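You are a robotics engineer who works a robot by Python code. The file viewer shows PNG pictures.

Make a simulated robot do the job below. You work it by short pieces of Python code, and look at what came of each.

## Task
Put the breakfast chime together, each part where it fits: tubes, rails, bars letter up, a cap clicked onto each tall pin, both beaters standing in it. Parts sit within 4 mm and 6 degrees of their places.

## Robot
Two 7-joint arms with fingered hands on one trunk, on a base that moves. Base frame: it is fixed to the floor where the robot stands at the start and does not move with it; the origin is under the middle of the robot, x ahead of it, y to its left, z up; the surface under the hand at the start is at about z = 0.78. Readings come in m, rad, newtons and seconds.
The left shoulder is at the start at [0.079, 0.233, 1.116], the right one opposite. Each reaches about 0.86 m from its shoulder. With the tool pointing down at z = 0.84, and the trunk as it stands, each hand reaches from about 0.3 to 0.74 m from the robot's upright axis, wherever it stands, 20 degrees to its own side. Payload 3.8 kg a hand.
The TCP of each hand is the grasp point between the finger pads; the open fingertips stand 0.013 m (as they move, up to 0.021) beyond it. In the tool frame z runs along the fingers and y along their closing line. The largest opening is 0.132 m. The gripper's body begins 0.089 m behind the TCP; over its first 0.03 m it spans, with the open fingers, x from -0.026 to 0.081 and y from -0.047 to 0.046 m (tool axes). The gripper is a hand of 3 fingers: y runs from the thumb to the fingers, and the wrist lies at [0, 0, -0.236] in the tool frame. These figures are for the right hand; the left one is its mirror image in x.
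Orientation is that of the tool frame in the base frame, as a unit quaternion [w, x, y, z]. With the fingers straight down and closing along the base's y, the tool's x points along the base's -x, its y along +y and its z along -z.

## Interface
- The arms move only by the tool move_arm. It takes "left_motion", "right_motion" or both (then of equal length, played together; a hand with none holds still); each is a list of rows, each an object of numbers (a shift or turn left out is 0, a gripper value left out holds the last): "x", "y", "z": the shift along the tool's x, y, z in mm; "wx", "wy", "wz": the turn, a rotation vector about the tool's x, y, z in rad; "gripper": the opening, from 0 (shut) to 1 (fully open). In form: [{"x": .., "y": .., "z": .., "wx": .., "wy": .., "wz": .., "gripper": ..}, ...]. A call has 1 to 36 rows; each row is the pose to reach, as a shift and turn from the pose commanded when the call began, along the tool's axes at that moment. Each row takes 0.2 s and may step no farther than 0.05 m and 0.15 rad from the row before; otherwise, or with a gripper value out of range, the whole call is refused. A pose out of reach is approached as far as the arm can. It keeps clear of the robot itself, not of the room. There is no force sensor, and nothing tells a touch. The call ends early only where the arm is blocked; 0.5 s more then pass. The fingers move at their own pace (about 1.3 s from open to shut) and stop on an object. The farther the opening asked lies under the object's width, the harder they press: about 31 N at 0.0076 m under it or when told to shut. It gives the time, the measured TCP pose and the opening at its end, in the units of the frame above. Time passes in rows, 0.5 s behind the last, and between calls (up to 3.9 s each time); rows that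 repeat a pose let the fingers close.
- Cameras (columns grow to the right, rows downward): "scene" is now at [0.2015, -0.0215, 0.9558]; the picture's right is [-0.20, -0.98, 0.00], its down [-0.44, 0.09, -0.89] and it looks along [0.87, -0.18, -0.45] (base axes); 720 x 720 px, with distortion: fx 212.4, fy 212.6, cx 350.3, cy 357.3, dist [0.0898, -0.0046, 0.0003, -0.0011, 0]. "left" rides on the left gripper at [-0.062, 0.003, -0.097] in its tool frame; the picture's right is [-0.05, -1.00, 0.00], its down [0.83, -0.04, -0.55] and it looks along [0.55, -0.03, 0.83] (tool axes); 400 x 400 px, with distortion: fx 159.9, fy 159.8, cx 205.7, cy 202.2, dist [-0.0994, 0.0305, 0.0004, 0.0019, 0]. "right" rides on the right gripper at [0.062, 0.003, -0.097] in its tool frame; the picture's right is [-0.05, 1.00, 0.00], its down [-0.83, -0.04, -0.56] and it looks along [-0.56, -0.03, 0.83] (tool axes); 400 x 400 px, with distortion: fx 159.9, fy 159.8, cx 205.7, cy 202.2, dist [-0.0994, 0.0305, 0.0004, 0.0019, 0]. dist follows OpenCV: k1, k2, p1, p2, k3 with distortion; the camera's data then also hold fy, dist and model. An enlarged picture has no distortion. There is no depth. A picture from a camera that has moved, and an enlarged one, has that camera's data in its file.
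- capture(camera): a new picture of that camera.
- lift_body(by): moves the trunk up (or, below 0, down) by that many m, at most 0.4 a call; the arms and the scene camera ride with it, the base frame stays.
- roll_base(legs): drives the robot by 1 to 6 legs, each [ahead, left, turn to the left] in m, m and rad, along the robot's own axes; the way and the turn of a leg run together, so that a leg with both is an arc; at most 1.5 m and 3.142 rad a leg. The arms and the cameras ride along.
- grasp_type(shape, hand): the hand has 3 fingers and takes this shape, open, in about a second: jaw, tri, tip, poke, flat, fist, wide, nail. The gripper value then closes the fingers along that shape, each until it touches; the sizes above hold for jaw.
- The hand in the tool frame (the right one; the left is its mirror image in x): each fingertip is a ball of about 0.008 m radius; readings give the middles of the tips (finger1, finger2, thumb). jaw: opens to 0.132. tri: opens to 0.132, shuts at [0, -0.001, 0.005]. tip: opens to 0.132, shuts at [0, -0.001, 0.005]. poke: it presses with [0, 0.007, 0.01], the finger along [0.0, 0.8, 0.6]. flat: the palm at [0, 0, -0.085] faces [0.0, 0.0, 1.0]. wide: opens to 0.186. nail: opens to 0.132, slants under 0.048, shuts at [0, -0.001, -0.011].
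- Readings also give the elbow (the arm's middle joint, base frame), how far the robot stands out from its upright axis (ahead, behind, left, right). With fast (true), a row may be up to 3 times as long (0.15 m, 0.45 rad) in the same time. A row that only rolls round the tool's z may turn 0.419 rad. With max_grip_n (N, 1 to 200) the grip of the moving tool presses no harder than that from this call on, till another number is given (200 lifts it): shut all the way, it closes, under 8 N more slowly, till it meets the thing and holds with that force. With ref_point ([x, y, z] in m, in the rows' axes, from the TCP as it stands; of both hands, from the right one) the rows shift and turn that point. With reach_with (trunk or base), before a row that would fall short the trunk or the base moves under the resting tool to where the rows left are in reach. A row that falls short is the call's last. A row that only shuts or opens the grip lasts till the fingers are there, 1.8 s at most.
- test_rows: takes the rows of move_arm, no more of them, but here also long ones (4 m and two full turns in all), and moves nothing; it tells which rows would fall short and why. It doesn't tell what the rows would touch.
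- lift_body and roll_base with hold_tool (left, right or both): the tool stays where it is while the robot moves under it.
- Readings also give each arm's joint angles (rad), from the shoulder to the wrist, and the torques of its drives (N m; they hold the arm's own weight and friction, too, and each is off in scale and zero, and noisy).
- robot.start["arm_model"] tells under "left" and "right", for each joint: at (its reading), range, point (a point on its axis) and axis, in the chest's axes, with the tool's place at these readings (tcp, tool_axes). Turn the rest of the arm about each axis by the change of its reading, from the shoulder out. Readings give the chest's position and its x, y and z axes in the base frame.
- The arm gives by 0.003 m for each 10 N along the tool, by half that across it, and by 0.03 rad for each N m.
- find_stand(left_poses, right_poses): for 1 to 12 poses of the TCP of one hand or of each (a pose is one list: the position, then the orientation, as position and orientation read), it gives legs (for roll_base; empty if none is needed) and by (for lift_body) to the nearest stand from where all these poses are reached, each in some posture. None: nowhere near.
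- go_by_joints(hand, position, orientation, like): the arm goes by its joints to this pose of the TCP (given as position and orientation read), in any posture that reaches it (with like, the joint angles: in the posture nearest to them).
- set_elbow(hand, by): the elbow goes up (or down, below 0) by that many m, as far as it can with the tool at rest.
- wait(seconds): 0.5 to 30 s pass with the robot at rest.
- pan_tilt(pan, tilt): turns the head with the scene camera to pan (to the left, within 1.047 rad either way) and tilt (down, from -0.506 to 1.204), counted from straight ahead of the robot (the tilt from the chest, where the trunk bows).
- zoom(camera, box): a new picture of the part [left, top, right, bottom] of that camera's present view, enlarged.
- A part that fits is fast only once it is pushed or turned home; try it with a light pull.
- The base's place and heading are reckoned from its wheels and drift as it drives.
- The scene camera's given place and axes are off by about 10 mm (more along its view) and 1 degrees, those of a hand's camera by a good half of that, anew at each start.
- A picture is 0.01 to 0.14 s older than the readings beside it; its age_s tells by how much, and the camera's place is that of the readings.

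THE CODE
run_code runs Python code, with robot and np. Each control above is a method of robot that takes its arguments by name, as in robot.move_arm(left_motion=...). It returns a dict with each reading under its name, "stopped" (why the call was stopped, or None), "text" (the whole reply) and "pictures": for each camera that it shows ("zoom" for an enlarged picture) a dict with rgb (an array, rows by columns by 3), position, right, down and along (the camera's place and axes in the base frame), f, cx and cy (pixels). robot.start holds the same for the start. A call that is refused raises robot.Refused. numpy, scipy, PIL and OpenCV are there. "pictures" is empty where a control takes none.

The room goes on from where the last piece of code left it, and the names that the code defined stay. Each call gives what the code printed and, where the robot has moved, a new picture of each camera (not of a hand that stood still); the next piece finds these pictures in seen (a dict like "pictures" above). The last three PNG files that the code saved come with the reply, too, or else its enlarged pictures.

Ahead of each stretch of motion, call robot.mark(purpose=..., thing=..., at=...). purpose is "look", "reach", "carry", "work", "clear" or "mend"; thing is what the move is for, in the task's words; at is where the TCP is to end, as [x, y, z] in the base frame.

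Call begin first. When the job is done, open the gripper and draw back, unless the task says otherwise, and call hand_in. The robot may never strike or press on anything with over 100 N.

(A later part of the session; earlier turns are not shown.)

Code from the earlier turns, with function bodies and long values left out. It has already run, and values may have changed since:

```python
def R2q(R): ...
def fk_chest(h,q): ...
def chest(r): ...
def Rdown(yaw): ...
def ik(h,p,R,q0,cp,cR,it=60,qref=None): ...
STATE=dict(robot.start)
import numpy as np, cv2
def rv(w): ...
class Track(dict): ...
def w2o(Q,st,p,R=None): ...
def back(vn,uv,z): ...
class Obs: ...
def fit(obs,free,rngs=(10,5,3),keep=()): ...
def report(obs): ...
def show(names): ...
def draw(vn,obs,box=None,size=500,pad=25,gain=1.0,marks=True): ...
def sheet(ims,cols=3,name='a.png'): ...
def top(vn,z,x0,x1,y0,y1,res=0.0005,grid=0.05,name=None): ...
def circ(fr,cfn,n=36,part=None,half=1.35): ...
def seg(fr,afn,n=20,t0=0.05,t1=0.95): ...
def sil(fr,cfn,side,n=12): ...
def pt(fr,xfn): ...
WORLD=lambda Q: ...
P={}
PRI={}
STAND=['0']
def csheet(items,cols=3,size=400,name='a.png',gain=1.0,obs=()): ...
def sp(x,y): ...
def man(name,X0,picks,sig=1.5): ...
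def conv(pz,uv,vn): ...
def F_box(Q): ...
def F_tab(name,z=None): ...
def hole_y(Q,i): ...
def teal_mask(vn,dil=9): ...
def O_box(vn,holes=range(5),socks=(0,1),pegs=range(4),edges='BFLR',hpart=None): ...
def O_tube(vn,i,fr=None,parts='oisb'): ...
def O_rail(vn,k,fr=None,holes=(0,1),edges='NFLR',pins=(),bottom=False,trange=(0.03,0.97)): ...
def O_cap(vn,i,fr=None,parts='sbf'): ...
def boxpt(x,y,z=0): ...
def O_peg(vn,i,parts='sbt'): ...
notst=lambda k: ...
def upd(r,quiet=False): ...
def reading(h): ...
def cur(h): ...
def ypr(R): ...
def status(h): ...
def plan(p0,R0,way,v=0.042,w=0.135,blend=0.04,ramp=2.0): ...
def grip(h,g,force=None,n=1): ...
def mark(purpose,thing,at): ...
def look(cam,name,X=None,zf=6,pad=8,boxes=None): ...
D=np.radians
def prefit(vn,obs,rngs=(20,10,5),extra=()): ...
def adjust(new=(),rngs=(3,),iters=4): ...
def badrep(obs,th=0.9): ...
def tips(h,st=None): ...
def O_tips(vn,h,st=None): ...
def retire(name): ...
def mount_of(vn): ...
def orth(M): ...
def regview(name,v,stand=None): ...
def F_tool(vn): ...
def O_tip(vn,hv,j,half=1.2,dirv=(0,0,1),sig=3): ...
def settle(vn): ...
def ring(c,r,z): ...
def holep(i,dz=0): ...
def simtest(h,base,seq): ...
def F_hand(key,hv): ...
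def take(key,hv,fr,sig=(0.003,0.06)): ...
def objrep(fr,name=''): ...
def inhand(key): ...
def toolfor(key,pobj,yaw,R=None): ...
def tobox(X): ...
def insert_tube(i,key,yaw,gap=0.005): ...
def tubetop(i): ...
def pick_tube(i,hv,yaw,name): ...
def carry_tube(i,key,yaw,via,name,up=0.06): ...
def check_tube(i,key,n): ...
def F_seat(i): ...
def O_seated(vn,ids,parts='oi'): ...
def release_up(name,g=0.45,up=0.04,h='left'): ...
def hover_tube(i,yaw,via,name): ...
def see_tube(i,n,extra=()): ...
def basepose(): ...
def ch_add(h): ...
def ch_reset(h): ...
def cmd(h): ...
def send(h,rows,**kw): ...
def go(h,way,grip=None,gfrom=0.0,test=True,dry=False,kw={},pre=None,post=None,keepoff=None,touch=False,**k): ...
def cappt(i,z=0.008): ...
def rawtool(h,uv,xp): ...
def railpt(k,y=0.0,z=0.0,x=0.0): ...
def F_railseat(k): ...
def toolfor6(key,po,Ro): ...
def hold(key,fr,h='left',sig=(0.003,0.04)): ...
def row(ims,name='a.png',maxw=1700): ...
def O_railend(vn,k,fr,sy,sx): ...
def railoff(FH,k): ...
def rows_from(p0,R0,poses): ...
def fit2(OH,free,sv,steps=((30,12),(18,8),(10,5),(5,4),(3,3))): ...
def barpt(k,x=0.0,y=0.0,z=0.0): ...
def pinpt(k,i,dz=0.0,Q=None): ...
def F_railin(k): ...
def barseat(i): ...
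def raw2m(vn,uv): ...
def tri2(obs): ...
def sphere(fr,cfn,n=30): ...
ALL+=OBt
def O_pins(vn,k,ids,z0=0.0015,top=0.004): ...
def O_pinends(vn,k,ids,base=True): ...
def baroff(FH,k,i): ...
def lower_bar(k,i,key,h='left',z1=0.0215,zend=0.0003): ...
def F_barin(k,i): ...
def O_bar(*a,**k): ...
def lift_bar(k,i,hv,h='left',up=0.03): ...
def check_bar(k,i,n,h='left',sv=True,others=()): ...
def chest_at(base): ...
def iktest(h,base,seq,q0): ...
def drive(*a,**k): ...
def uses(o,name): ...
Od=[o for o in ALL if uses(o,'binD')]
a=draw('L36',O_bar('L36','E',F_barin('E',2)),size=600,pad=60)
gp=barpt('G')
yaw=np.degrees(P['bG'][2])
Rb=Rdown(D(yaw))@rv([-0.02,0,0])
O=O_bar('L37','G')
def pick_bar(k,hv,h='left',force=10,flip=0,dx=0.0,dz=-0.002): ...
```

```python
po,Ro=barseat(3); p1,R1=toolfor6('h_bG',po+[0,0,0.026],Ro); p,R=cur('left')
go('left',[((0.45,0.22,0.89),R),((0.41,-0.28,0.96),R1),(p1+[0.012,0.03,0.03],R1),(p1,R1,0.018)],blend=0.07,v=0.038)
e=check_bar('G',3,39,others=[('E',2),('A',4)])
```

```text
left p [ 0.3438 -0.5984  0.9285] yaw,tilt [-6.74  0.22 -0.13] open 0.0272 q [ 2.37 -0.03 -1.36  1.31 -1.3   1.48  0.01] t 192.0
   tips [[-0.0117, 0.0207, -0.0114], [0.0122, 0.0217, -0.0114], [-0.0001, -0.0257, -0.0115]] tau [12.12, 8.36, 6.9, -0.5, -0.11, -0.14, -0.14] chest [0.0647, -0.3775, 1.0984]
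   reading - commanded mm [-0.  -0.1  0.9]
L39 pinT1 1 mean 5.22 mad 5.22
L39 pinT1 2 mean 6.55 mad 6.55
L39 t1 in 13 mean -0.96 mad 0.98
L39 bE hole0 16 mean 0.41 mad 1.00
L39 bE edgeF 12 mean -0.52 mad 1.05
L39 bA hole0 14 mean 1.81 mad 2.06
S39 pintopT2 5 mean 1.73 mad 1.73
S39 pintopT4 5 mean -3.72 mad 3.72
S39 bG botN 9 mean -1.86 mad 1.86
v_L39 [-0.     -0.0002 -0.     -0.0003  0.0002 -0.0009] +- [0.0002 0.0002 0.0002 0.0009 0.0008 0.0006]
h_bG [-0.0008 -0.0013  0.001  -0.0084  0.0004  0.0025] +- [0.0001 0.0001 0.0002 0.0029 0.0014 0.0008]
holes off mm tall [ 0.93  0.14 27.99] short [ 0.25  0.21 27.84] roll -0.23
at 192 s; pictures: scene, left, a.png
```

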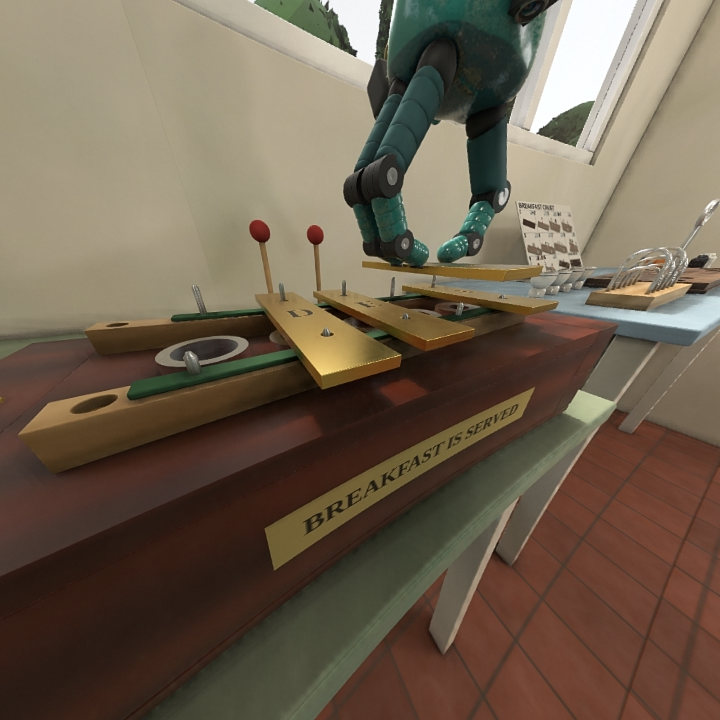

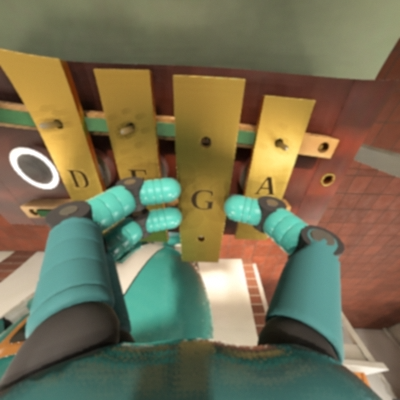

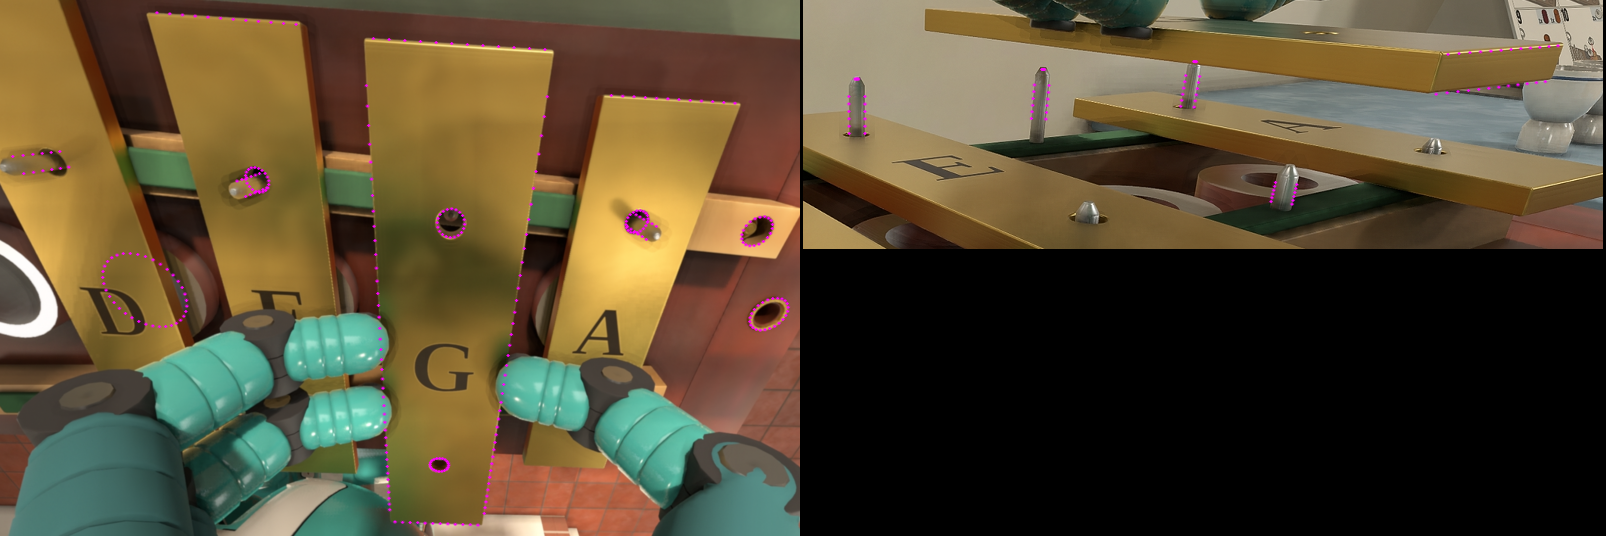

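```python
ALL[:]=[o for o in ALL if not (o.vn=='L39' and o.tag in('t1 in','pinT1'))]
lower_bar('G',3,'h_bG',zend=0.0)
look('left','L40',boxes=[(150,30,270,280)],zf=4)
row([draw('L40',O_bar('L40','G',F_barin('G',3)),size=600,pad=60)])
```

```text
left p [ 0.3441 -0.5987  0.9001] yaw,tilt [-6.74  0.22 -0.13] open 0.0272 q [ 2.34 -0.05 -1.4   1.32 -1.33  1.44  0.02] t 194.0
   tips [[-0.0117, 0.0207, -0.0114], [0.0122, 0.0217, -0.0114], [-0.0001, -0.0257, -0.0115]] tau [12.42, 7.15, 6.95, -0.37, -0.04, -0.04, -0.18] chest [0.0647, -0.3774, 1.0984]
   reading - commanded mm [ 0.8 -0.3  0.4]
at 194 s; pictures: scene, left, a.png
```

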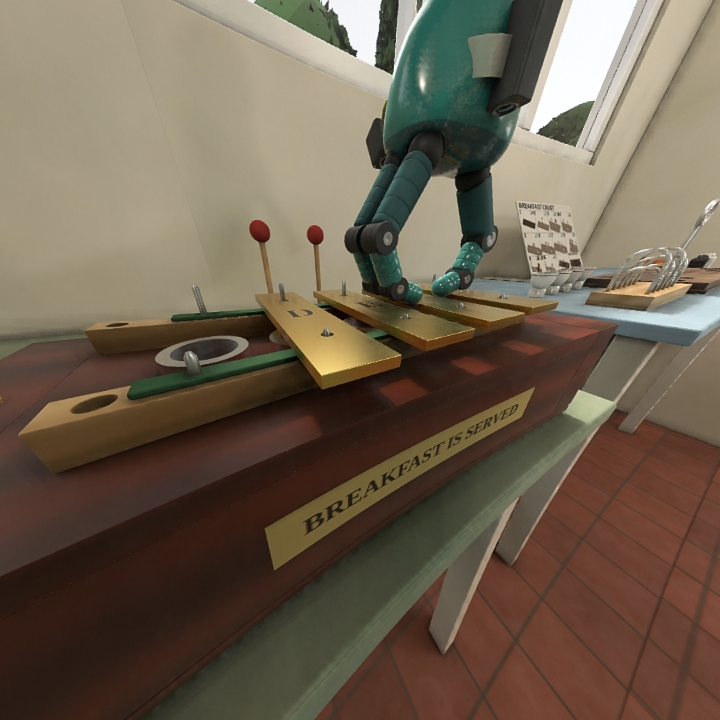

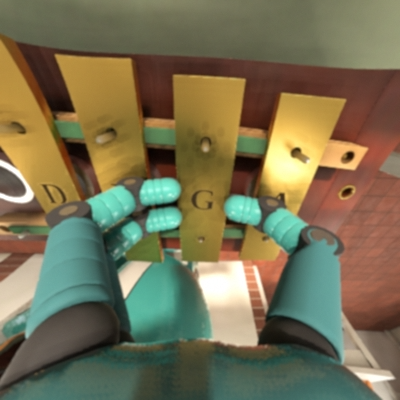

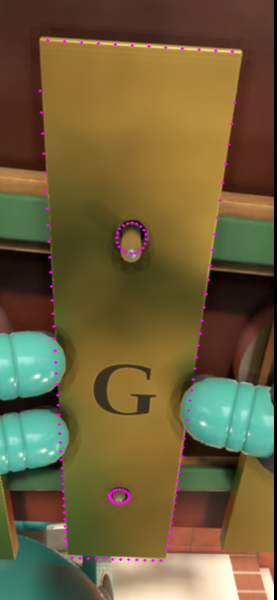

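```python
release_up('bar G',g=0.039/0.132,up=0.06)
mark('reach','a cap',cappt(0,0.016))
r=upd(robot.grasp_type(shape='tri',hand='left')); status('left')
gp=cappt(0,0.016); Rb=Rdown(D(0))
go('left',[((0.44,-0.3,0.965),Rdown(D(-4))),(gp+[-0.02,-0.04,0.10],Rb),(gp+[0,0,0.035],Rb,0.025)],blend=0.08,grip=0.03/0.132)
look('left','L41',boxes=[(130,110,290,260)],zf=6)
O=O_cap('L41',0,parts='sbf'); fit(O,['k0'],(15,8,3)); show(['k0']); report(O)
row([draw('L41',O+O_tips('L41','left'),size=700,pad=80,gain=1.5)])
```

```text
left p [ 0.343  -0.5984  0.9593] yaw,tilt [-6.74  0.22 -0.13] open 0.0389 q [ 2.42 -0.01 -1.31  1.3  -1.26  1.52  0.  ] t 196.4
   tips [[-0.0114, 0.0273, -0.0111], [0.0118, 0.0266, -0.0117], [0.0002, -0.028, -0.0116]] tau [12.94, 8.74, 7.13, -0.91, 0.07, 0.05, -0.21] chest [0.0646, -0.3774, 1.0984]
   reading - commanded mm [-0.2  0.  -0.4]
left p [ 0.343  -0.5984  0.9595] yaw,tilt [-6.74  0.22 -0.13] open 0.1277 q [ 2.42 -0.01 -1.31  1.3  -1.26  1.53  0.  ] t 197.3
   tips [[-0.0119, 0.0711, 0.0058], [0.0124, 0.0715, 0.0063], [-0.0003, -0.0729, 0.0049]] tau [12.15, 8.11, 6.87, -0.79, -0.03, -0.06, -0.19] chest [0.0646, -0.3774, 1.0984]
left p [0.5677 0.0373 0.8315] yaw,tilt [-0.08 -0.11 -0.11] open 0.0296 q [ 1.78  1.26 -1.45  1.35 -1.43  1.37 -1.23] t 202.0
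   tips [[-0.0118, 0.0229, 0.0054], [0.0123, 0.0231, 0.0053], [-0.0006, -0.024, 0.0044]] tau [14.62, 7.05, 7.03, 0.24, -0.11, -0.11, -0.17] chest [0.0676, -0.3785, 1.0947]
   reading - commanded mm [-0.5  0.2 -0.4]
k0 [0.5679 0.0372] +- [0.0001 0.    ]
L41 k0 sil 8 mean -0.14 mad 0.21
L41 k0 sil 8 mean 0.12 mad 0.19
L41 k0 bot 14 mean 0.77 mad 0.77
L41 k0 far 14 mean 0.82 mad 0.82
at 202 s; pictures: scene, left, a.png
```

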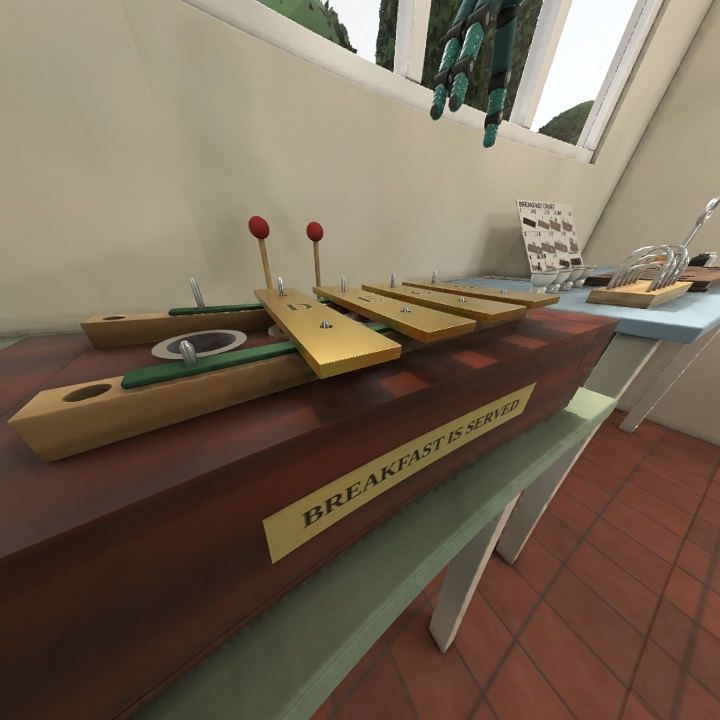

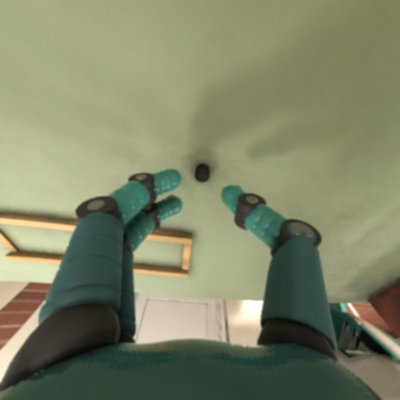

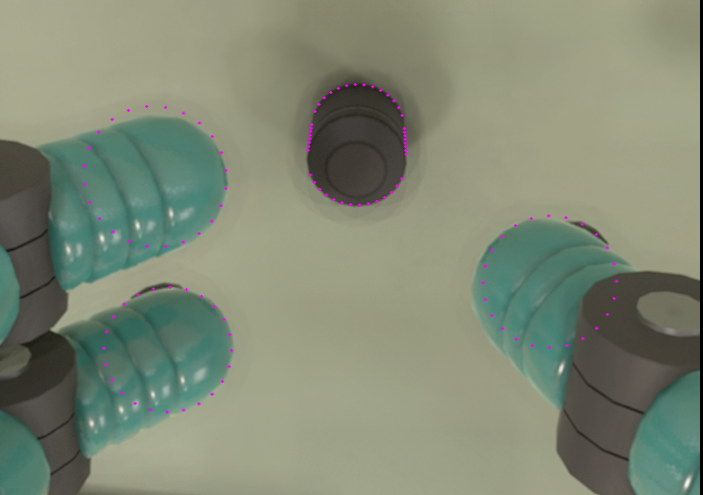

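```python
adjust(O)
ch_reset('right')
gp=barpt('C'); yaw=np.degrees(P['bC'][2])-180; print(gp,yaw); Rb=Rdown(D(yaw))@rv([-0.02,0,0])
wayC=[((0.62,-0.76,1.0),Rb),(gp+[-0.01,-0.01,0.12],Rb),(gp+[0,0,0.04],Rb,0.025)]
go('right',wayC,dry=True)
go('right',[((0.52,-0.83,0.95),Rb),((0.64,-0.78,0.92),Rb),(gp+[-0.01,-0.01,0.1],Rb),(gp+[0,0,0.04],Rb,0.025)],dry=True)
c1,c2=chest(STATE); q0=np.array(STATE['right_joint angles'])
for tg in [(0.60,-0.78,1.03),(0.64,-0.75,1.02)]:
    q1,e,el=ik('right',tg,Rb,[1.9,1.4,-1.3,1.4,-1.3,1.7,1.9],c1,c2,qref=[1.8,1.4,-1.2,1.4,-1.3,1.7,1.9]); print(q1.round(2),e,el)
    for t in np.linspace(0,1,6):
        pp,RR_,pts,_=fk_chest('right',q0+(q1-q0)*t); print('   ',(c1+c2@pp).round(3),ypr(c2@RR_).round(0),(c1+c2@pts[3]).round(2))
```

```text
[ 0.7064 -0.6933  0.781 ] -3.462943319634178
13 right hand would fall short: row 8, 9, 10, 11, 12, 13 (row 8: joint 1, 2 at its end (1 is at the shoulder); short by 0.007 m and 0.0 rad; another posture of the arm reaches the last pose; with reach_with the robot looks for a place from which the rows are in reach)
14 right hand would fall short: row 10, 11, 12, 13, 14 (row 10: joint 1, 2 at its end (1 is at the shoulder); short by 0.017 m and 0.0 rad; another posture of the arm reaches the last pose; with reach_with the robot looks for a place from which the rows are in reach)
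[ 1.9   1.62 -1.16  1.38 -1.36  1.83  2.01] 1.7338855609471673e-16 [ 0.3232 -0.8628  1.1833]
    [ 0.481 -0.824  1.09 ] [8. 0. 0.] [ 0.23 -0.9   1.19]
    [ 0.5   -0.83   1.067] [3. 3. 0.] [ 0.24 -0.91  1.17]
    [ 0.524 -0.824  1.045] [0. 5. 0.] [ 0.26 -0.9   1.16]
    [ 0.55  -0.811  1.029] [-1.  6.  1.] [ 0.28 -0.89  1.16]
    [ 0.576 -0.793  1.023] [-2.  5.  1.] [ 0.3  -0.88  1.16]
    [ 0.6  -0.78  1.03] [-3.  1. -0.] [ 0.32 -0.86  1.18]
[ 1.93  1.47 -1.19  1.24 -1.4   1.81  2.01] 2.869201555738719e-16 [ 0.3619 -0.8331  1.178 ]
    [ 0.481 -0.824  1.09 ] [8. 0. 0.] [ 0.23 -0.9   1.19]
    [ 0.505 -0.834  1.059] [2. 5. 0.] [ 0.24 -0.91  1.16]
    [ 0.536 -0.824  1.029] [-1.  9.  1.] [ 0.27 -0.9   1.14]
    [ 0.572 -0.801  1.008] [-3.  9.  2.] [ 0.3  -0.89  1.14]
    [ 0.607 -0.772  1.004] [-3.  7.  2.] [ 0.34 -0.86  1.15]
    [ 0.64 -0.75  1.02] [-3.  1. -0.] [ 0.36 -0.83  1.18]
at 202 s; pictures: scene
```

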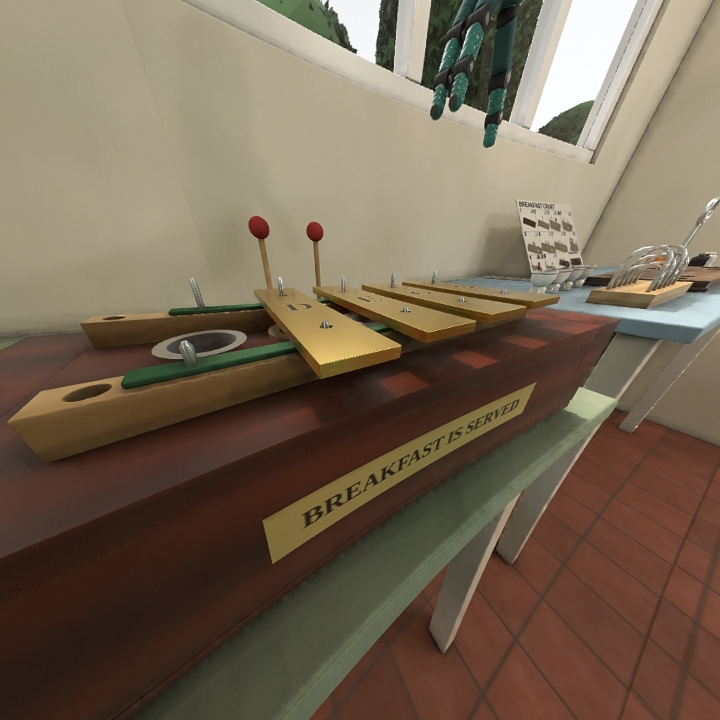

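```python
mark('reach','bar C',gp)
r=upd(robot.grasp_type(shape='nail',hand='right'))
tg=np.array([0.61,-0.79,1.03]); q1,e,el=ik('right',tg,Rb,[1.9,1.4,-1.3,1.4,-1.3,1.7,1.9],c1,c2,qref=[1.8,1.4,-1.3,1.4,-1.3,1.7,1.9])
po_,Ro_=w2o(P,STAND[0],tg,Rb)
r=upd(robot.go_by_joints(hand='right',position=[float(x) for x in po_],orientation=R2q(Ro_),like=[float(x) for x in q1])); ch_reset('right'); status('right')
look('right','R42',boxes=[(150,0,400,240)],zf=5)
go('right',[(gp+[-0.02,-0.03,0.13],Rb),(gp+[0,0,0.04],Rb,0.025)],blend=0.08,grip=0.046/0.132)
look('right','R43',boxes=[(130,30,400,275)],zf=5)
O42=O_bar('R42','C')+O_cap('R42',4,parts='sb'); O43=O_bar('R43','C')+O_cap('R43',4,parts='sb')
prefit('R42',O42,(14,7,3)); prefit('R43',O43,(20,10,4)); print(P['v_R42'],P['v_R43']); adjust(O42+O43); badrep(O42+O43); show(['bC','v_R42','v_R43','bdC','k4','c_right'])
row([draw('R42',O42,size=600,pad=100),draw('R43',O43+O_tips('R43','right'),size=800,pad=60)])
```

```text
right p [ 0.6094 -0.7896  1.0295] yaw,tilt [-3.53  1.14 -0.15] open 0.1318 q [ 1.9   1.59 -1.17  1.31 -1.38  1.83  1.97] t 206.7
   tips [[0.0113, 0.0742, 0.0044], [-0.0126, 0.0736, 0.0059], [-0.0002, -0.0749, 0.004]] tau [10.08, 1.58, 6.97, -0.45, -0.26, 0.01, -0.11] chest [0.066, -0.3781, 1.0968]
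right p [ 0.7064 -0.6927  0.8211] yaw,tilt [-3.53  1.14 -0.15] open 0.0433 q [ 1.66  1.13 -1.24  1.   -1.51  1.46  2.  ] t 209.2
   tips [[0.0119, 0.0309, -0.0109], [-0.0119, 0.0306, -0.0114], [0.0001, -0.0307, -0.011]] tau [14.65, 4.25, 6.12, -0.06, -0.33, -0.02, -0.03] chest [0.066, -0.3781, 1.0969]
   reading - commanded mm [-0.1  0.3 -0. ]
[-0.0001  0.0004 -0.0002 -0.0009  0.0019  0.0027] [-0.0004  0.0005 -0.      0.0017 -0.0009  0.001 ]
bC [ 0.7064 -0.6933  3.0812] +- [0.0004 0.0003 0.0013]
v_R42 [ 0.0004  0.0004 -0.0001 -0.0007  0.0009  0.0008] +- [0.0003 0.0003 0.0003 0.0009 0.0008 0.0008]
v_R43 [-0.0004 -0.      0.      0.0004 -0.0006  0.0001] +- [0.0003 0.0003 0.0003 0.0009 0.0009 0.0008]
bdC [0.0874 0.0483] +- [0.0001 0.0001]
k4 [ 0.6671 -0.5834] +- [0.0003 0.0003]
c_right [-0.0002  0.0065  0.0078  0.001  -0.003   0.0117] +- [0.0003 0.0003 0.0003 0.0008 0.0008 0.0009]
at 209 s; pictures: scene, right, a.png
```

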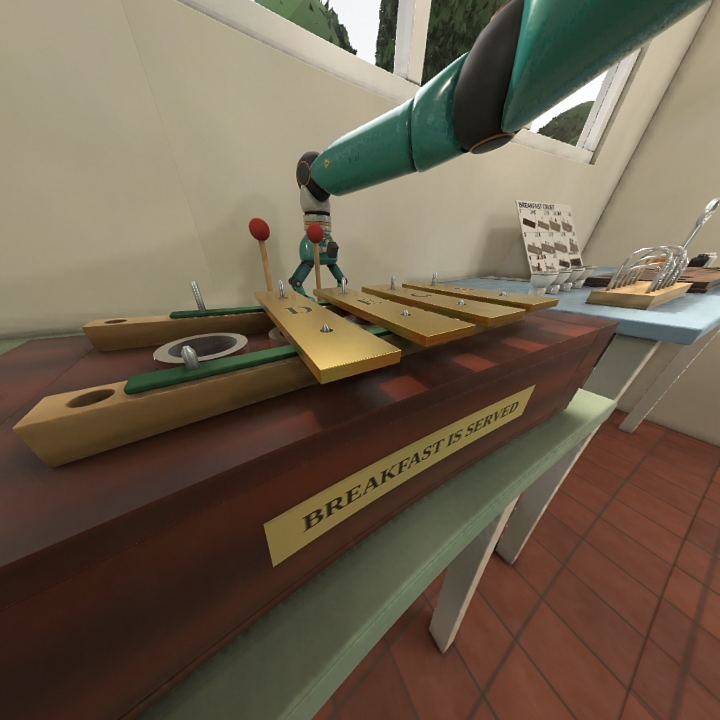

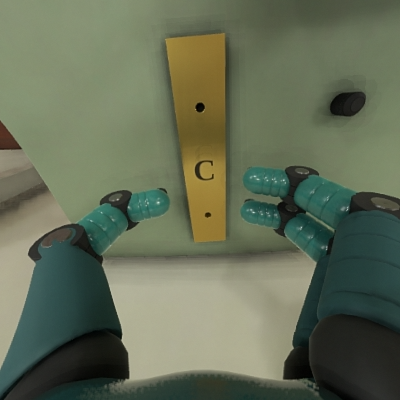

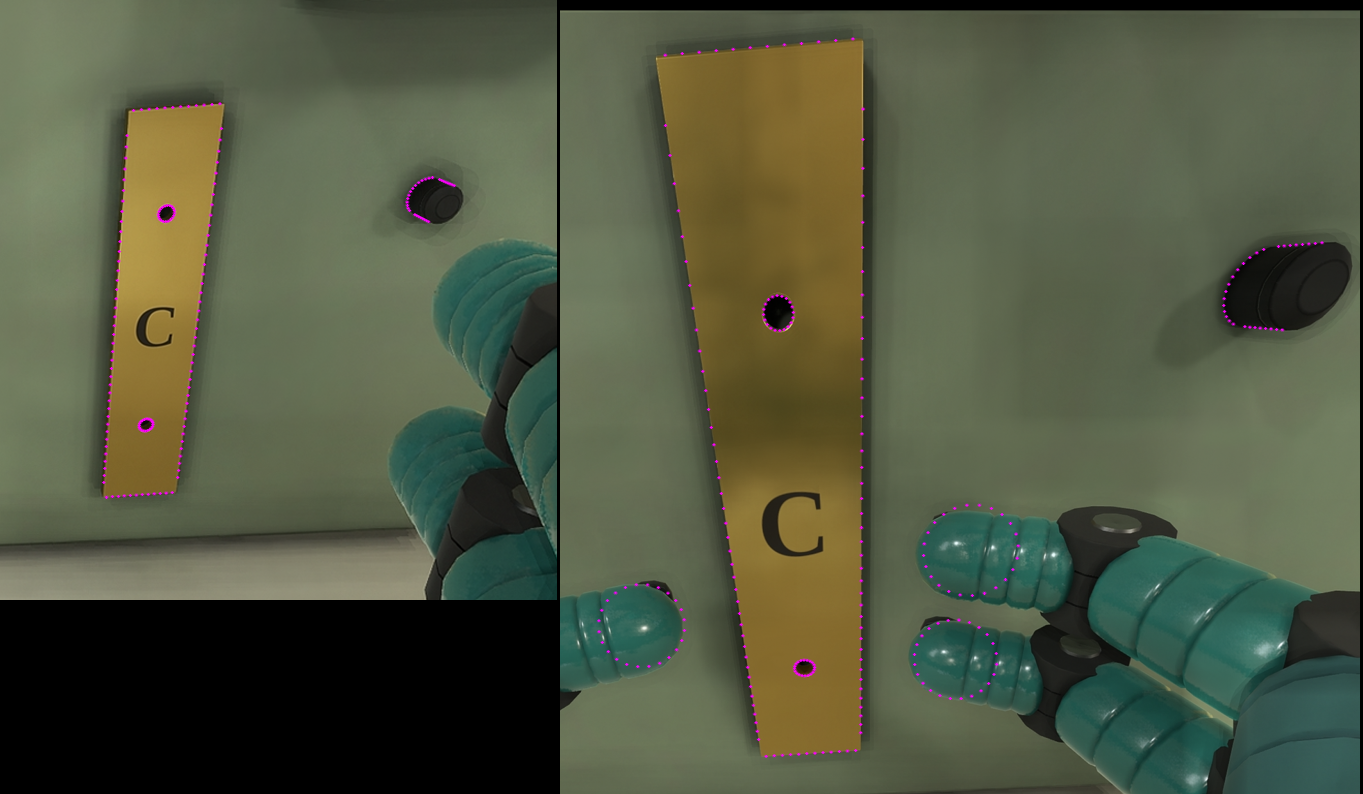

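```python
pick_bar('C','R43',h='right',flip=-np.pi,dz=-0.0025); lift_bar('C',0,'R44',h='right')
po,Ro=barseat(0); p1,R1=toolfor6('h_bC',po+[0,0,0.026],Ro); p,R=cur('right'); print(ypr(R1))
wayC=[((0.70,-0.73,0.89),R),((0.60,-0.77,0.96),Rdown(D(25))),((0.45,-0.70,0.975),Rdown(D(100))),((0.42,-0.55,0.97),Rdown(D(150))),(p1+[0.02,-0.02,0.03],R1),(p1,R1,0.018)]
go('right',wayC,blend=0.07,v=0.038,dry=True)
def clear_bar(way,h,half=0.088,**k):
    pc,Rc=cmd(h); poses,_=plan(pc,Rc,way,**k); out=[]
    bx,by,bt=STATE['robot x, y, heading']; head=np.array([bx+0.097*np.cos(bt),by+0.097*np.sin(bt)])
    for p,R in poses:
        pts_=np.array([p+R@[x,y,0] for x in np.linspace(-half,half,19) for y in(-0.018,0.018)]+[p+R@[0,y,z] for y in(-0.07,0.07) for z in(-0.03,-0.05)])
        d=min(np.hypot(pts_[:,0]-P[b][0],pts_[:,1]-P[b][1]).min() for b in('ball0','ball1'))-0.0127
        out.append((round(d,3),round(np.linalg.norm(pts_[:,:2]-head,axis=1).min()-0.125,3),round(p[2],3)))
    print('beater, head, z',[tuple(map(float,o)) for o in out])
clear_bar(wayC,'right',blend=0.07,v=0.038)
```

```text
right p [ 0.7057 -0.6924  0.7787] yaw,tilt [-3.53  1.14 -0.15] open 0.0472 q [ 1.6   1.09 -1.25  0.96 -1.52  1.38  1.98] t 210.9
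   tips [[0.012, 0.0305, -0.0111], [-0.0119, 0.0307, -0.0115], [0.0001, -0.0324, -0.0122]] tau [15.19, 4.14, 5.77, -0.42, -0.31, 0.04, -0.09] chest [0.0661, -0.3781, 1.0968]
   reading - commanded mm [-0.8 -0.5  0.2]
right p [ 0.7066 -0.6924  0.7803] yaw,tilt [-3.53  1.14 -0.15] open 0.0297 q [ 1.6   1.09 -1.25  0.96 -1.52  1.38  1.98] t 212.3
   tips [[0.0125, 0.022, -0.0113], [-0.0116, 0.0215, -0.0115], [0.0007, -0.0245, -0.0113]] tau [14.56, 4.26, 5.36, -0.39, -0.34, 0.18, -0.1] chest [0.0658, -0.3779, 1.0969]
right p [ 0.7058 -0.6923  0.8102] yaw,tilt [-3.53  1.14 -0.15] open 0.0266 q [ 1.66  1.13 -1.28  1.   -1.49  1.42  2.  ] t 213.8
   tips [[0.0124, 0.0204, -0.0096], [-0.0119, 0.0212, -0.0096], [0.0004, -0.0252, -0.0112]] tau [16.07, 4.22, 6.49, -0.54, -0.3, 0.11, -0.11] chest [0.0661, -0.3781, 1.097]
   reading - commanded mm [-0.5  0.1 -0.1]
R44 bC edgeF none
h_bC [-0.0003 -0.0016  0.0008 -0.0067 -0.      0.0012] +- [0.     0.     0.0001 0.0053 0.001  0.0005]
 at [ 0.7058 -0.6936  0.8095] tilt deg [ 0.09 -0.44] yaw 176.52
[173.1278  -0.7513   0.1707]
30 every row is in reach
beater, head, z [(0.067, 0.449, 0.819), (0.075, 0.454, 0.844), (0.085, 0.456, 0.877), (0.097, 0.452, 0.901), (0.091, 0.448, 0.92), (0.074, 0.442, 0.938), (0.067, 0.421, 0.952), (0.072, 0.404, 0.957), (0.079, 0.388, 0.961), (0.055, 0.373, 0.964), (0.034, 0.358, 0.966), (0.025, 0.344, 0.968), (0.025, 0.332, 0.969), (0.028, 0.321, 0.97), (0.046, 0.297, 0.972), (0.068, 0.274, 0.972), (0.057, 0.251, 0.973), (0.046, 0.227, 0.973), (0.049, 0.204, 0.973), (0.064, 0.184, 0.973), (0.063, 0.165, 0.972), (0.049, 0.149, 0.971), (0.051, 0.135, 0.969), (0.062, 0.11, 0.967), (0.074, 0.084, 0.963), (0.091, 0.063, 0.957), (0.105, 0.049, 0.95), (0.118, 0.038, 0.94), (0.127, 0.03, 0.93), (0.13, 0.027, 0.927)]
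at 214 s; pictures: scene, right, a.png
```

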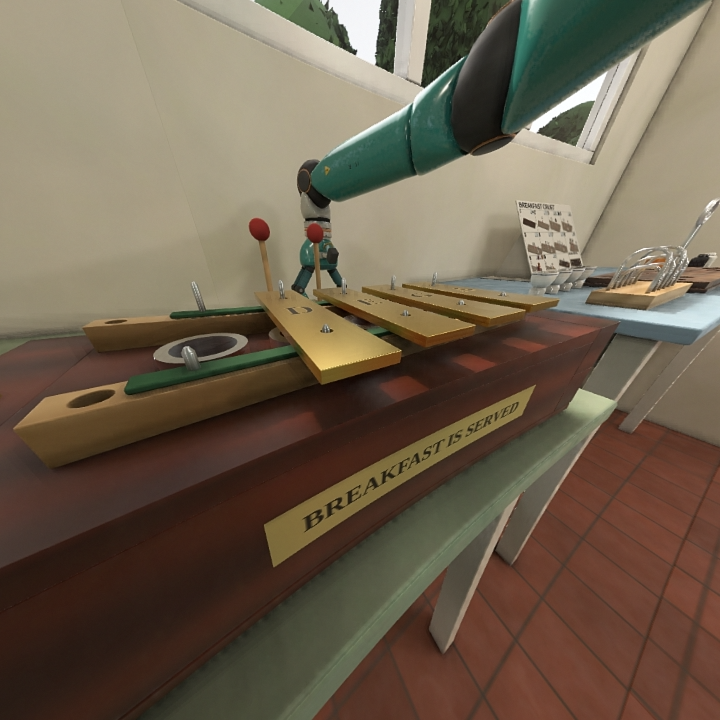

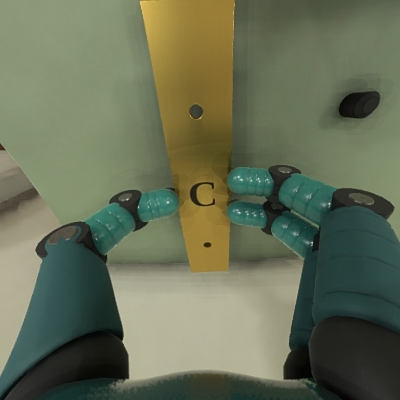

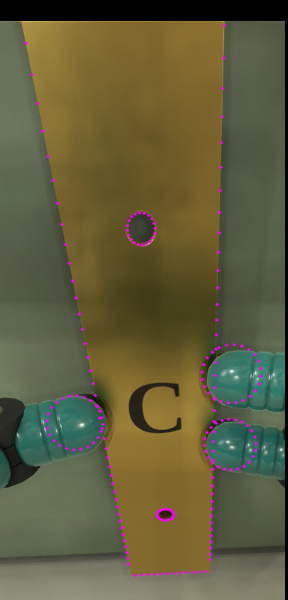

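```python
wayC=[((0.70,-0.73,0.89),R),((0.59,-0.785,0.985),Rdown(D(25))),((0.44,-0.71,0.995),Rdown(D(100))),((0.42,-0.55,0.98),Rdown(D(150))),(p1+[0.02,-0.02,0.03],R1),(p1,R1,0.018)]
go('right',wayC,blend=0.07,v=0.038)
e=check_bar('C',0,45,h='right',others=[('D',1),('E',2)])
```

```text
right p [ 0.3632 -0.4356  0.9284] yaw,tilt [173.14  -0.57   0.15] open 0.0265 q [ 1.94  1.01 -1.13  2.37 -1.35  1.62  0.49] t 220.2
   tips [[0.0124, 0.0204, -0.0096], [-0.0119, 0.0212, -0.0096], [0.0004, -0.0252, -0.0112]] tau [11.48, 0.55, 6.24, -0.87, -0.37, -0.01, -0.09] chest [0.0678, -0.3781, 1.093]
   reading - commanded mm [-0.1 -0.8  0.8]
R45 bD hole0 15 mean 1.08 mad 1.08
S45 pinT0 none
S45 pinT0 none
S45 pinT1 6 mean -2.25 mad 2.25
S45 pintopT0 none
R45 bC edgeF none
v_R45 [ 0.0003  0.      0.     -0.0002 -0.0004  0.0008] +- [0.0003 0.0003 0.0003 0.0009 0.0009 0.0008]
h_bC [-0.0003 -0.0014  0.0009 -0.0102  0.0007  0.0017] +- [0.0002 0.0002 0.0003 0.0032 0.0014 0.0009]
holes off mm tall [-0.44 -1.25 26.87] short [-1.02 -1.07 26.54] roll -0.03
at 220 s; pictures: scene, right, a.png
```

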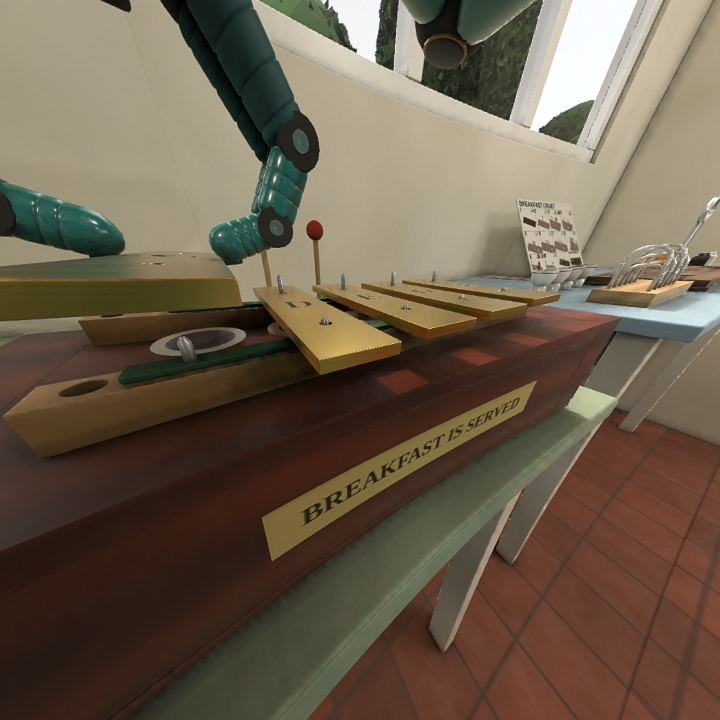

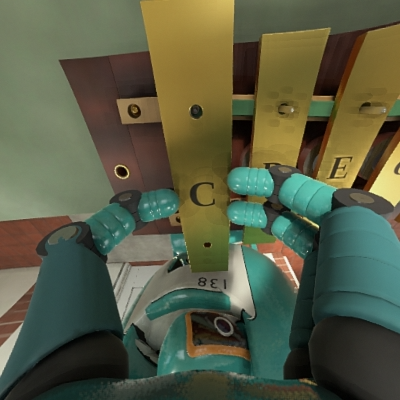

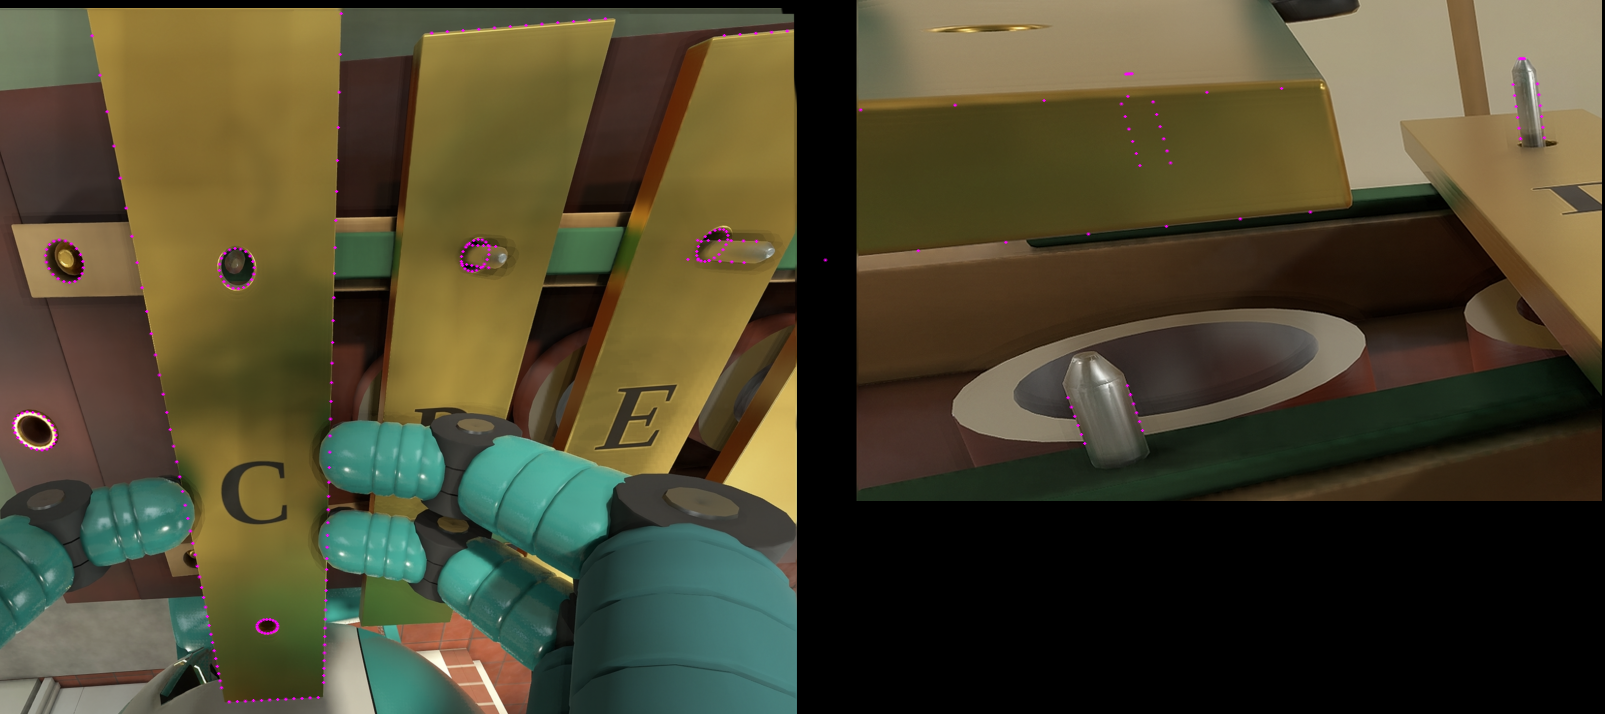

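```python
lower_bar('C',0,'h_bC',h='right',zend=0.0)
look('right','R46',boxes=[(140,30,270,280)],zf=4)
row([draw('R46',O_bar('R46','C',F_barin('C',0)),size=600,pad=60)])
```

```text
right p [ 0.3648 -0.4345  0.9013] yaw,tilt [173.14  -0.56   0.26] open 0.0265 q [ 1.89  1.   -1.19  2.38 -1.44  1.58  0.49] t 222.3
   tips [[0.0124, 0.0204, -0.0096], [-0.0119, 0.0212, -0.0096], [0.0004, -0.0252, -0.0112]] tau [12.35, -0.14, 6.36, -1.01, -0.39, 0.13, -0.02] chest [0.067, -0.3778, 1.0961]
   reading - commanded mm [ 0.8 -0.8  0.4]
at 222 s; pictures: scene, right, a.png
```

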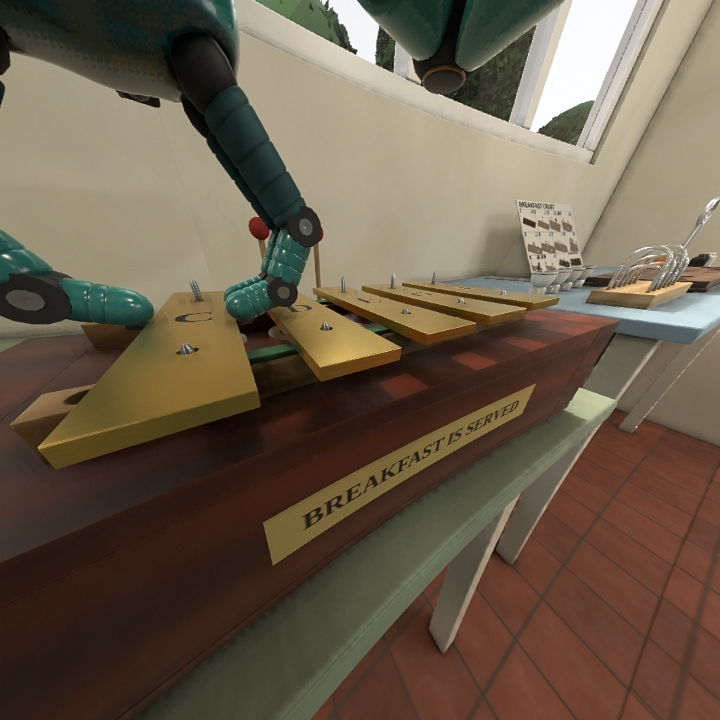

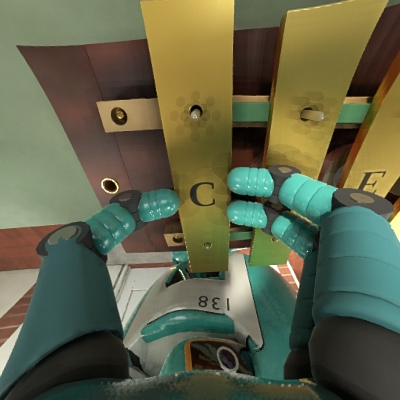

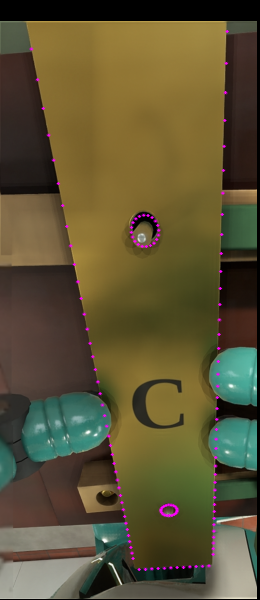

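```python
release_up('bar C',g=0.039/0.132,up=0.065,h='right')
gp=cappt(3,0.016); mark('reach','a cap',gp)
r=upd(robot.grasp_type(shape='tri',hand='right'))
Rb=Rdown(D(173))
way=[((0.52,-0.39,0.97),Rb),(gp+[-0.03,0.01,0.11],Rb),(gp+[0,0,0.03],Rb,0.025)]
go('right',way+[(gp,Rb,0.02)],blend=0.08,dry=True)
go('right',way,blend=0.08,grip=0.03/0.132); print(STATE['right_elbow'])
look('right','R47',boxes=[(130,110,290,260)],zf=6)
O=O_cap('R47',3,parts='sbf'); fit(O,['k3'],(15,8,3)); adjust(O); show(['k3','cap','v_R47']); report(O)
row([draw('R47',O+O_tips('R47','right'),size=600,pad=80,gain=1.5)])
```

```text
right p [ 0.3642 -0.4347  0.9655] yaw,tilt [173.14  -0.44   0.26] open 0.0382 q [ 2.    1.02 -1.07  2.33 -1.24  1.66  0.47] t 224.7
   tips [[0.0115, 0.027, -0.0103], [-0.0121, 0.0273, -0.01], [0.0008, -0.0279, -0.0123]] tau [11.75, -0.54, 5.98, -1.91, -0.35, 0.15, -0.05] chest [0.067, -0.3777, 1.0961]
   reading - commanded mm [ 0.2 -0.8 -0.4]
15 every row is in reach
right p [ 0.7033 -0.3918  0.8253] yaw,tilt [173.25  -0.22   0.24] open 0.0302 q [ 1.88  0.49 -1.28  0.68 -1.61  1.52 -0.73] t 228.7
   tips [[0.0121, 0.0235, 0.005], [-0.0118, 0.0229, 0.0047], [-0.0006, -0.0233, 0.0043]] tau [18.73, 2.4, 4.49, 0.34, -0.39, -0.01, -0.03] chest [0.0654, -0.3791, 1.0974]
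   reading - commanded mm [-0.2 -0.4 -1. ]
[0.4634, -0.5603, 1.0811]
k3 [ 0.7036 -0.3912] +- [0.0003 0.0003]
cap [0.0074 0.0125 0.0044 0.0159] +- [0.     0.0002 0.0006 0.0002]
v_R47 [ 0.0002 -0.0002  0.0001  0.0001  0.0001  0.    ] +- [0.0003 0.0003 0.0004 0.0011 0.0011 0.0011]
R47 k3 sil 8 mean -0.99 mad 0.99
R47 k3 sil 8 mean 0.21 mad 0.21
R47 k3 bot 14 mean -0.04 mad 0.12
R47 k3 far 14 mean -0.01 mad 0.14
at 229 s; pictures: scene, right, a.png
```

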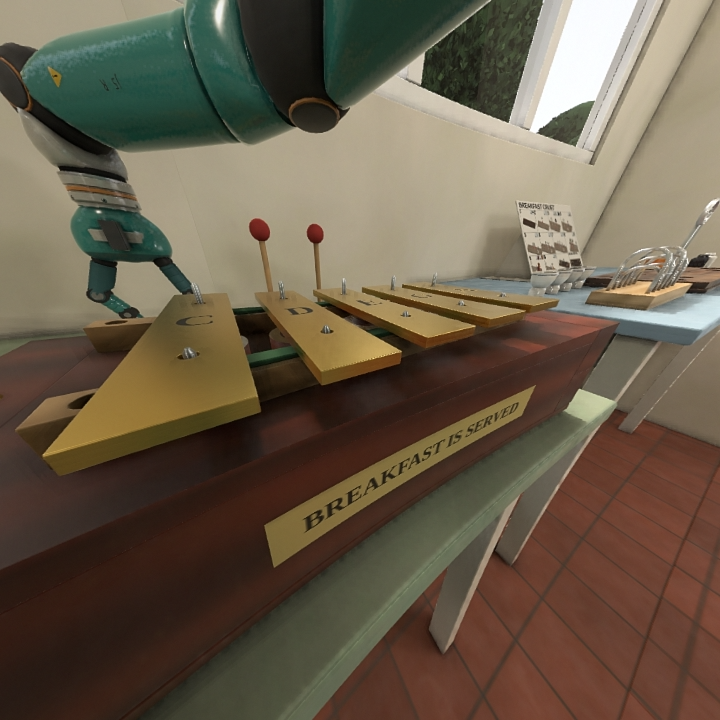

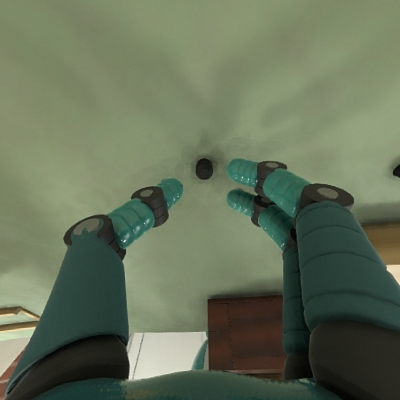

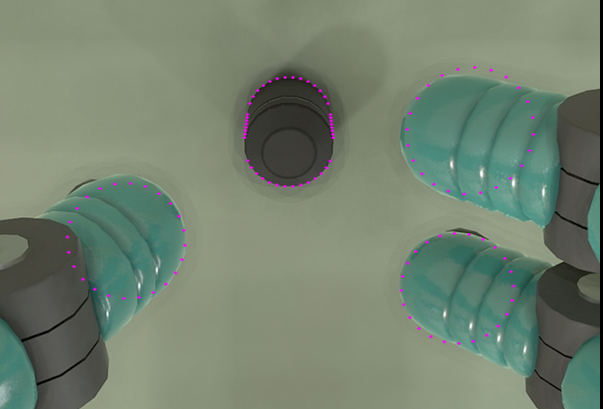

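```python
def pick_cap(i,hv,h,yaw,force=22,dz=0.0148):
    settle(hv); R=Rdown(D(yaw))@rv([-0.04,0,0]); gp=cappt(i,dz)-R[:,1]*0.0022+[0,0,0]
    gp[:2]-=(R[:,2]*0.005)[:2]
    go(h,[(gp+[0,0,0.016],R,0.015),(gp+[0,0,0.004],R,0.008),(gp,R,0.003)],blend=0.004,touch=True)
    grip(h,0.0,force=force); hold('h_k%d'%i,F_tab('k%d'%i),h,sig=(0.003,0.06))
def O_capin(vn,i,fr):
    C=lambda Q:Q['cap']; o=[]
    o.append(Obs(vn,circ(fr,lambda Q:(0,0,0,C(Q)[0]),12,'near',0.8),tag='k%d bot'%i,thr=1.0))
    o.append(Obs(vn,circ(fr,lambda Q:(0,0,C(Q)[3],C(Q)[2]),20),tag='k%d top'%i,closed=True,thr=0.4))
    o.append(Obs(vn,circ(fr,lambda Q:(0,0,C(Q)[1],C(Q)[0]),10,'far',0.6),tag='k%d far'%i,thr=1.0))
    o.append(Obs(vn,circ(fr,lambda Q:(0,0,C(Q)[1],C(Q)[0]),10,'near',0.7),tag='k%d rim'%i,thr=0.4))
    return o
pick_cap(3,'R47','right',173)
p,R=cur('right'); mark('carry','a cap',pinpt('T',0,0.025))
go('right',[(p+[0,0,0.03],R,0.012)],keepoff=False)
look('right','R48',boxes=[(170,160,240,230)],zf=6); teal_mask('R48',3)
FH=F_hand('h_k3','R48'); OH=O_capin('R48',3,FH)
a=draw('R48',OH+O_tips('R48','right'),size=700,pad=40,gain=1.8)
b=draw('R48',OH+O_tips('R48','right'),size=700,pad=40,gain=1.8,marks=False)
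row([a,b])
```

```text
right p [ 0.7045 -0.3891  0.7967] yaw,tilt [173.02  -2.07  -0.1 ] open 0.0303 q [ 1.86  0.42 -1.31  0.59 -1.64  1.48 -0.75] t 230.0
   tips [[0.0121, 0.0235, 0.005], [-0.0118, 0.0229, 0.0047], [-0.0006, -0.0233, 0.0043]] tau [19.08, 1.67, 4.07, -0.01, -0.4, 0.02, -0.07] chest [0.0654, -0.3792, 1.0974]
   reading - commanded mm [ 0.3 -0.6 -0.6]
right p [ 0.7044 -0.39    0.7982] yaw,tilt [173.02  -2.07  -0.1 ] open 0.002 q [ 1.86  0.42 -1.31  0.59 -1.64  1.49 -0.75] t 231.9
   tips [[0.0117, 0.0009, 0.0016], [-0.012, 0.0098, 0.0051], [-0.0001, -0.004, 0.001]] tau [17.97, 1.39, 3.88, 0.45, -0.23, -0.12, -0.08] chest [0.065, -0.3793, 1.0975]
right p [ 0.7043 -0.3902  0.8287] yaw,tilt [173.25  -1.84  -0.12] open 0.0013 q [ 1.9   0.46 -1.3   0.64 -1.62  1.53 -0.73] t 233.3
   tips [[0.012, 0.0012, 0.0034], [-0.012, 0.0098, 0.0051], [-0.0009, -0.0027, -0.0003]] tau [19.5, 1.78, 4.5, -0.2, -0.39, 0.12, -0.11] chest [0.0653, -0.3792, 1.0974]
   reading - commanded mm [-0.1 -0.2  0.3]
at 233 s; pictures: scene, right, a.png
```

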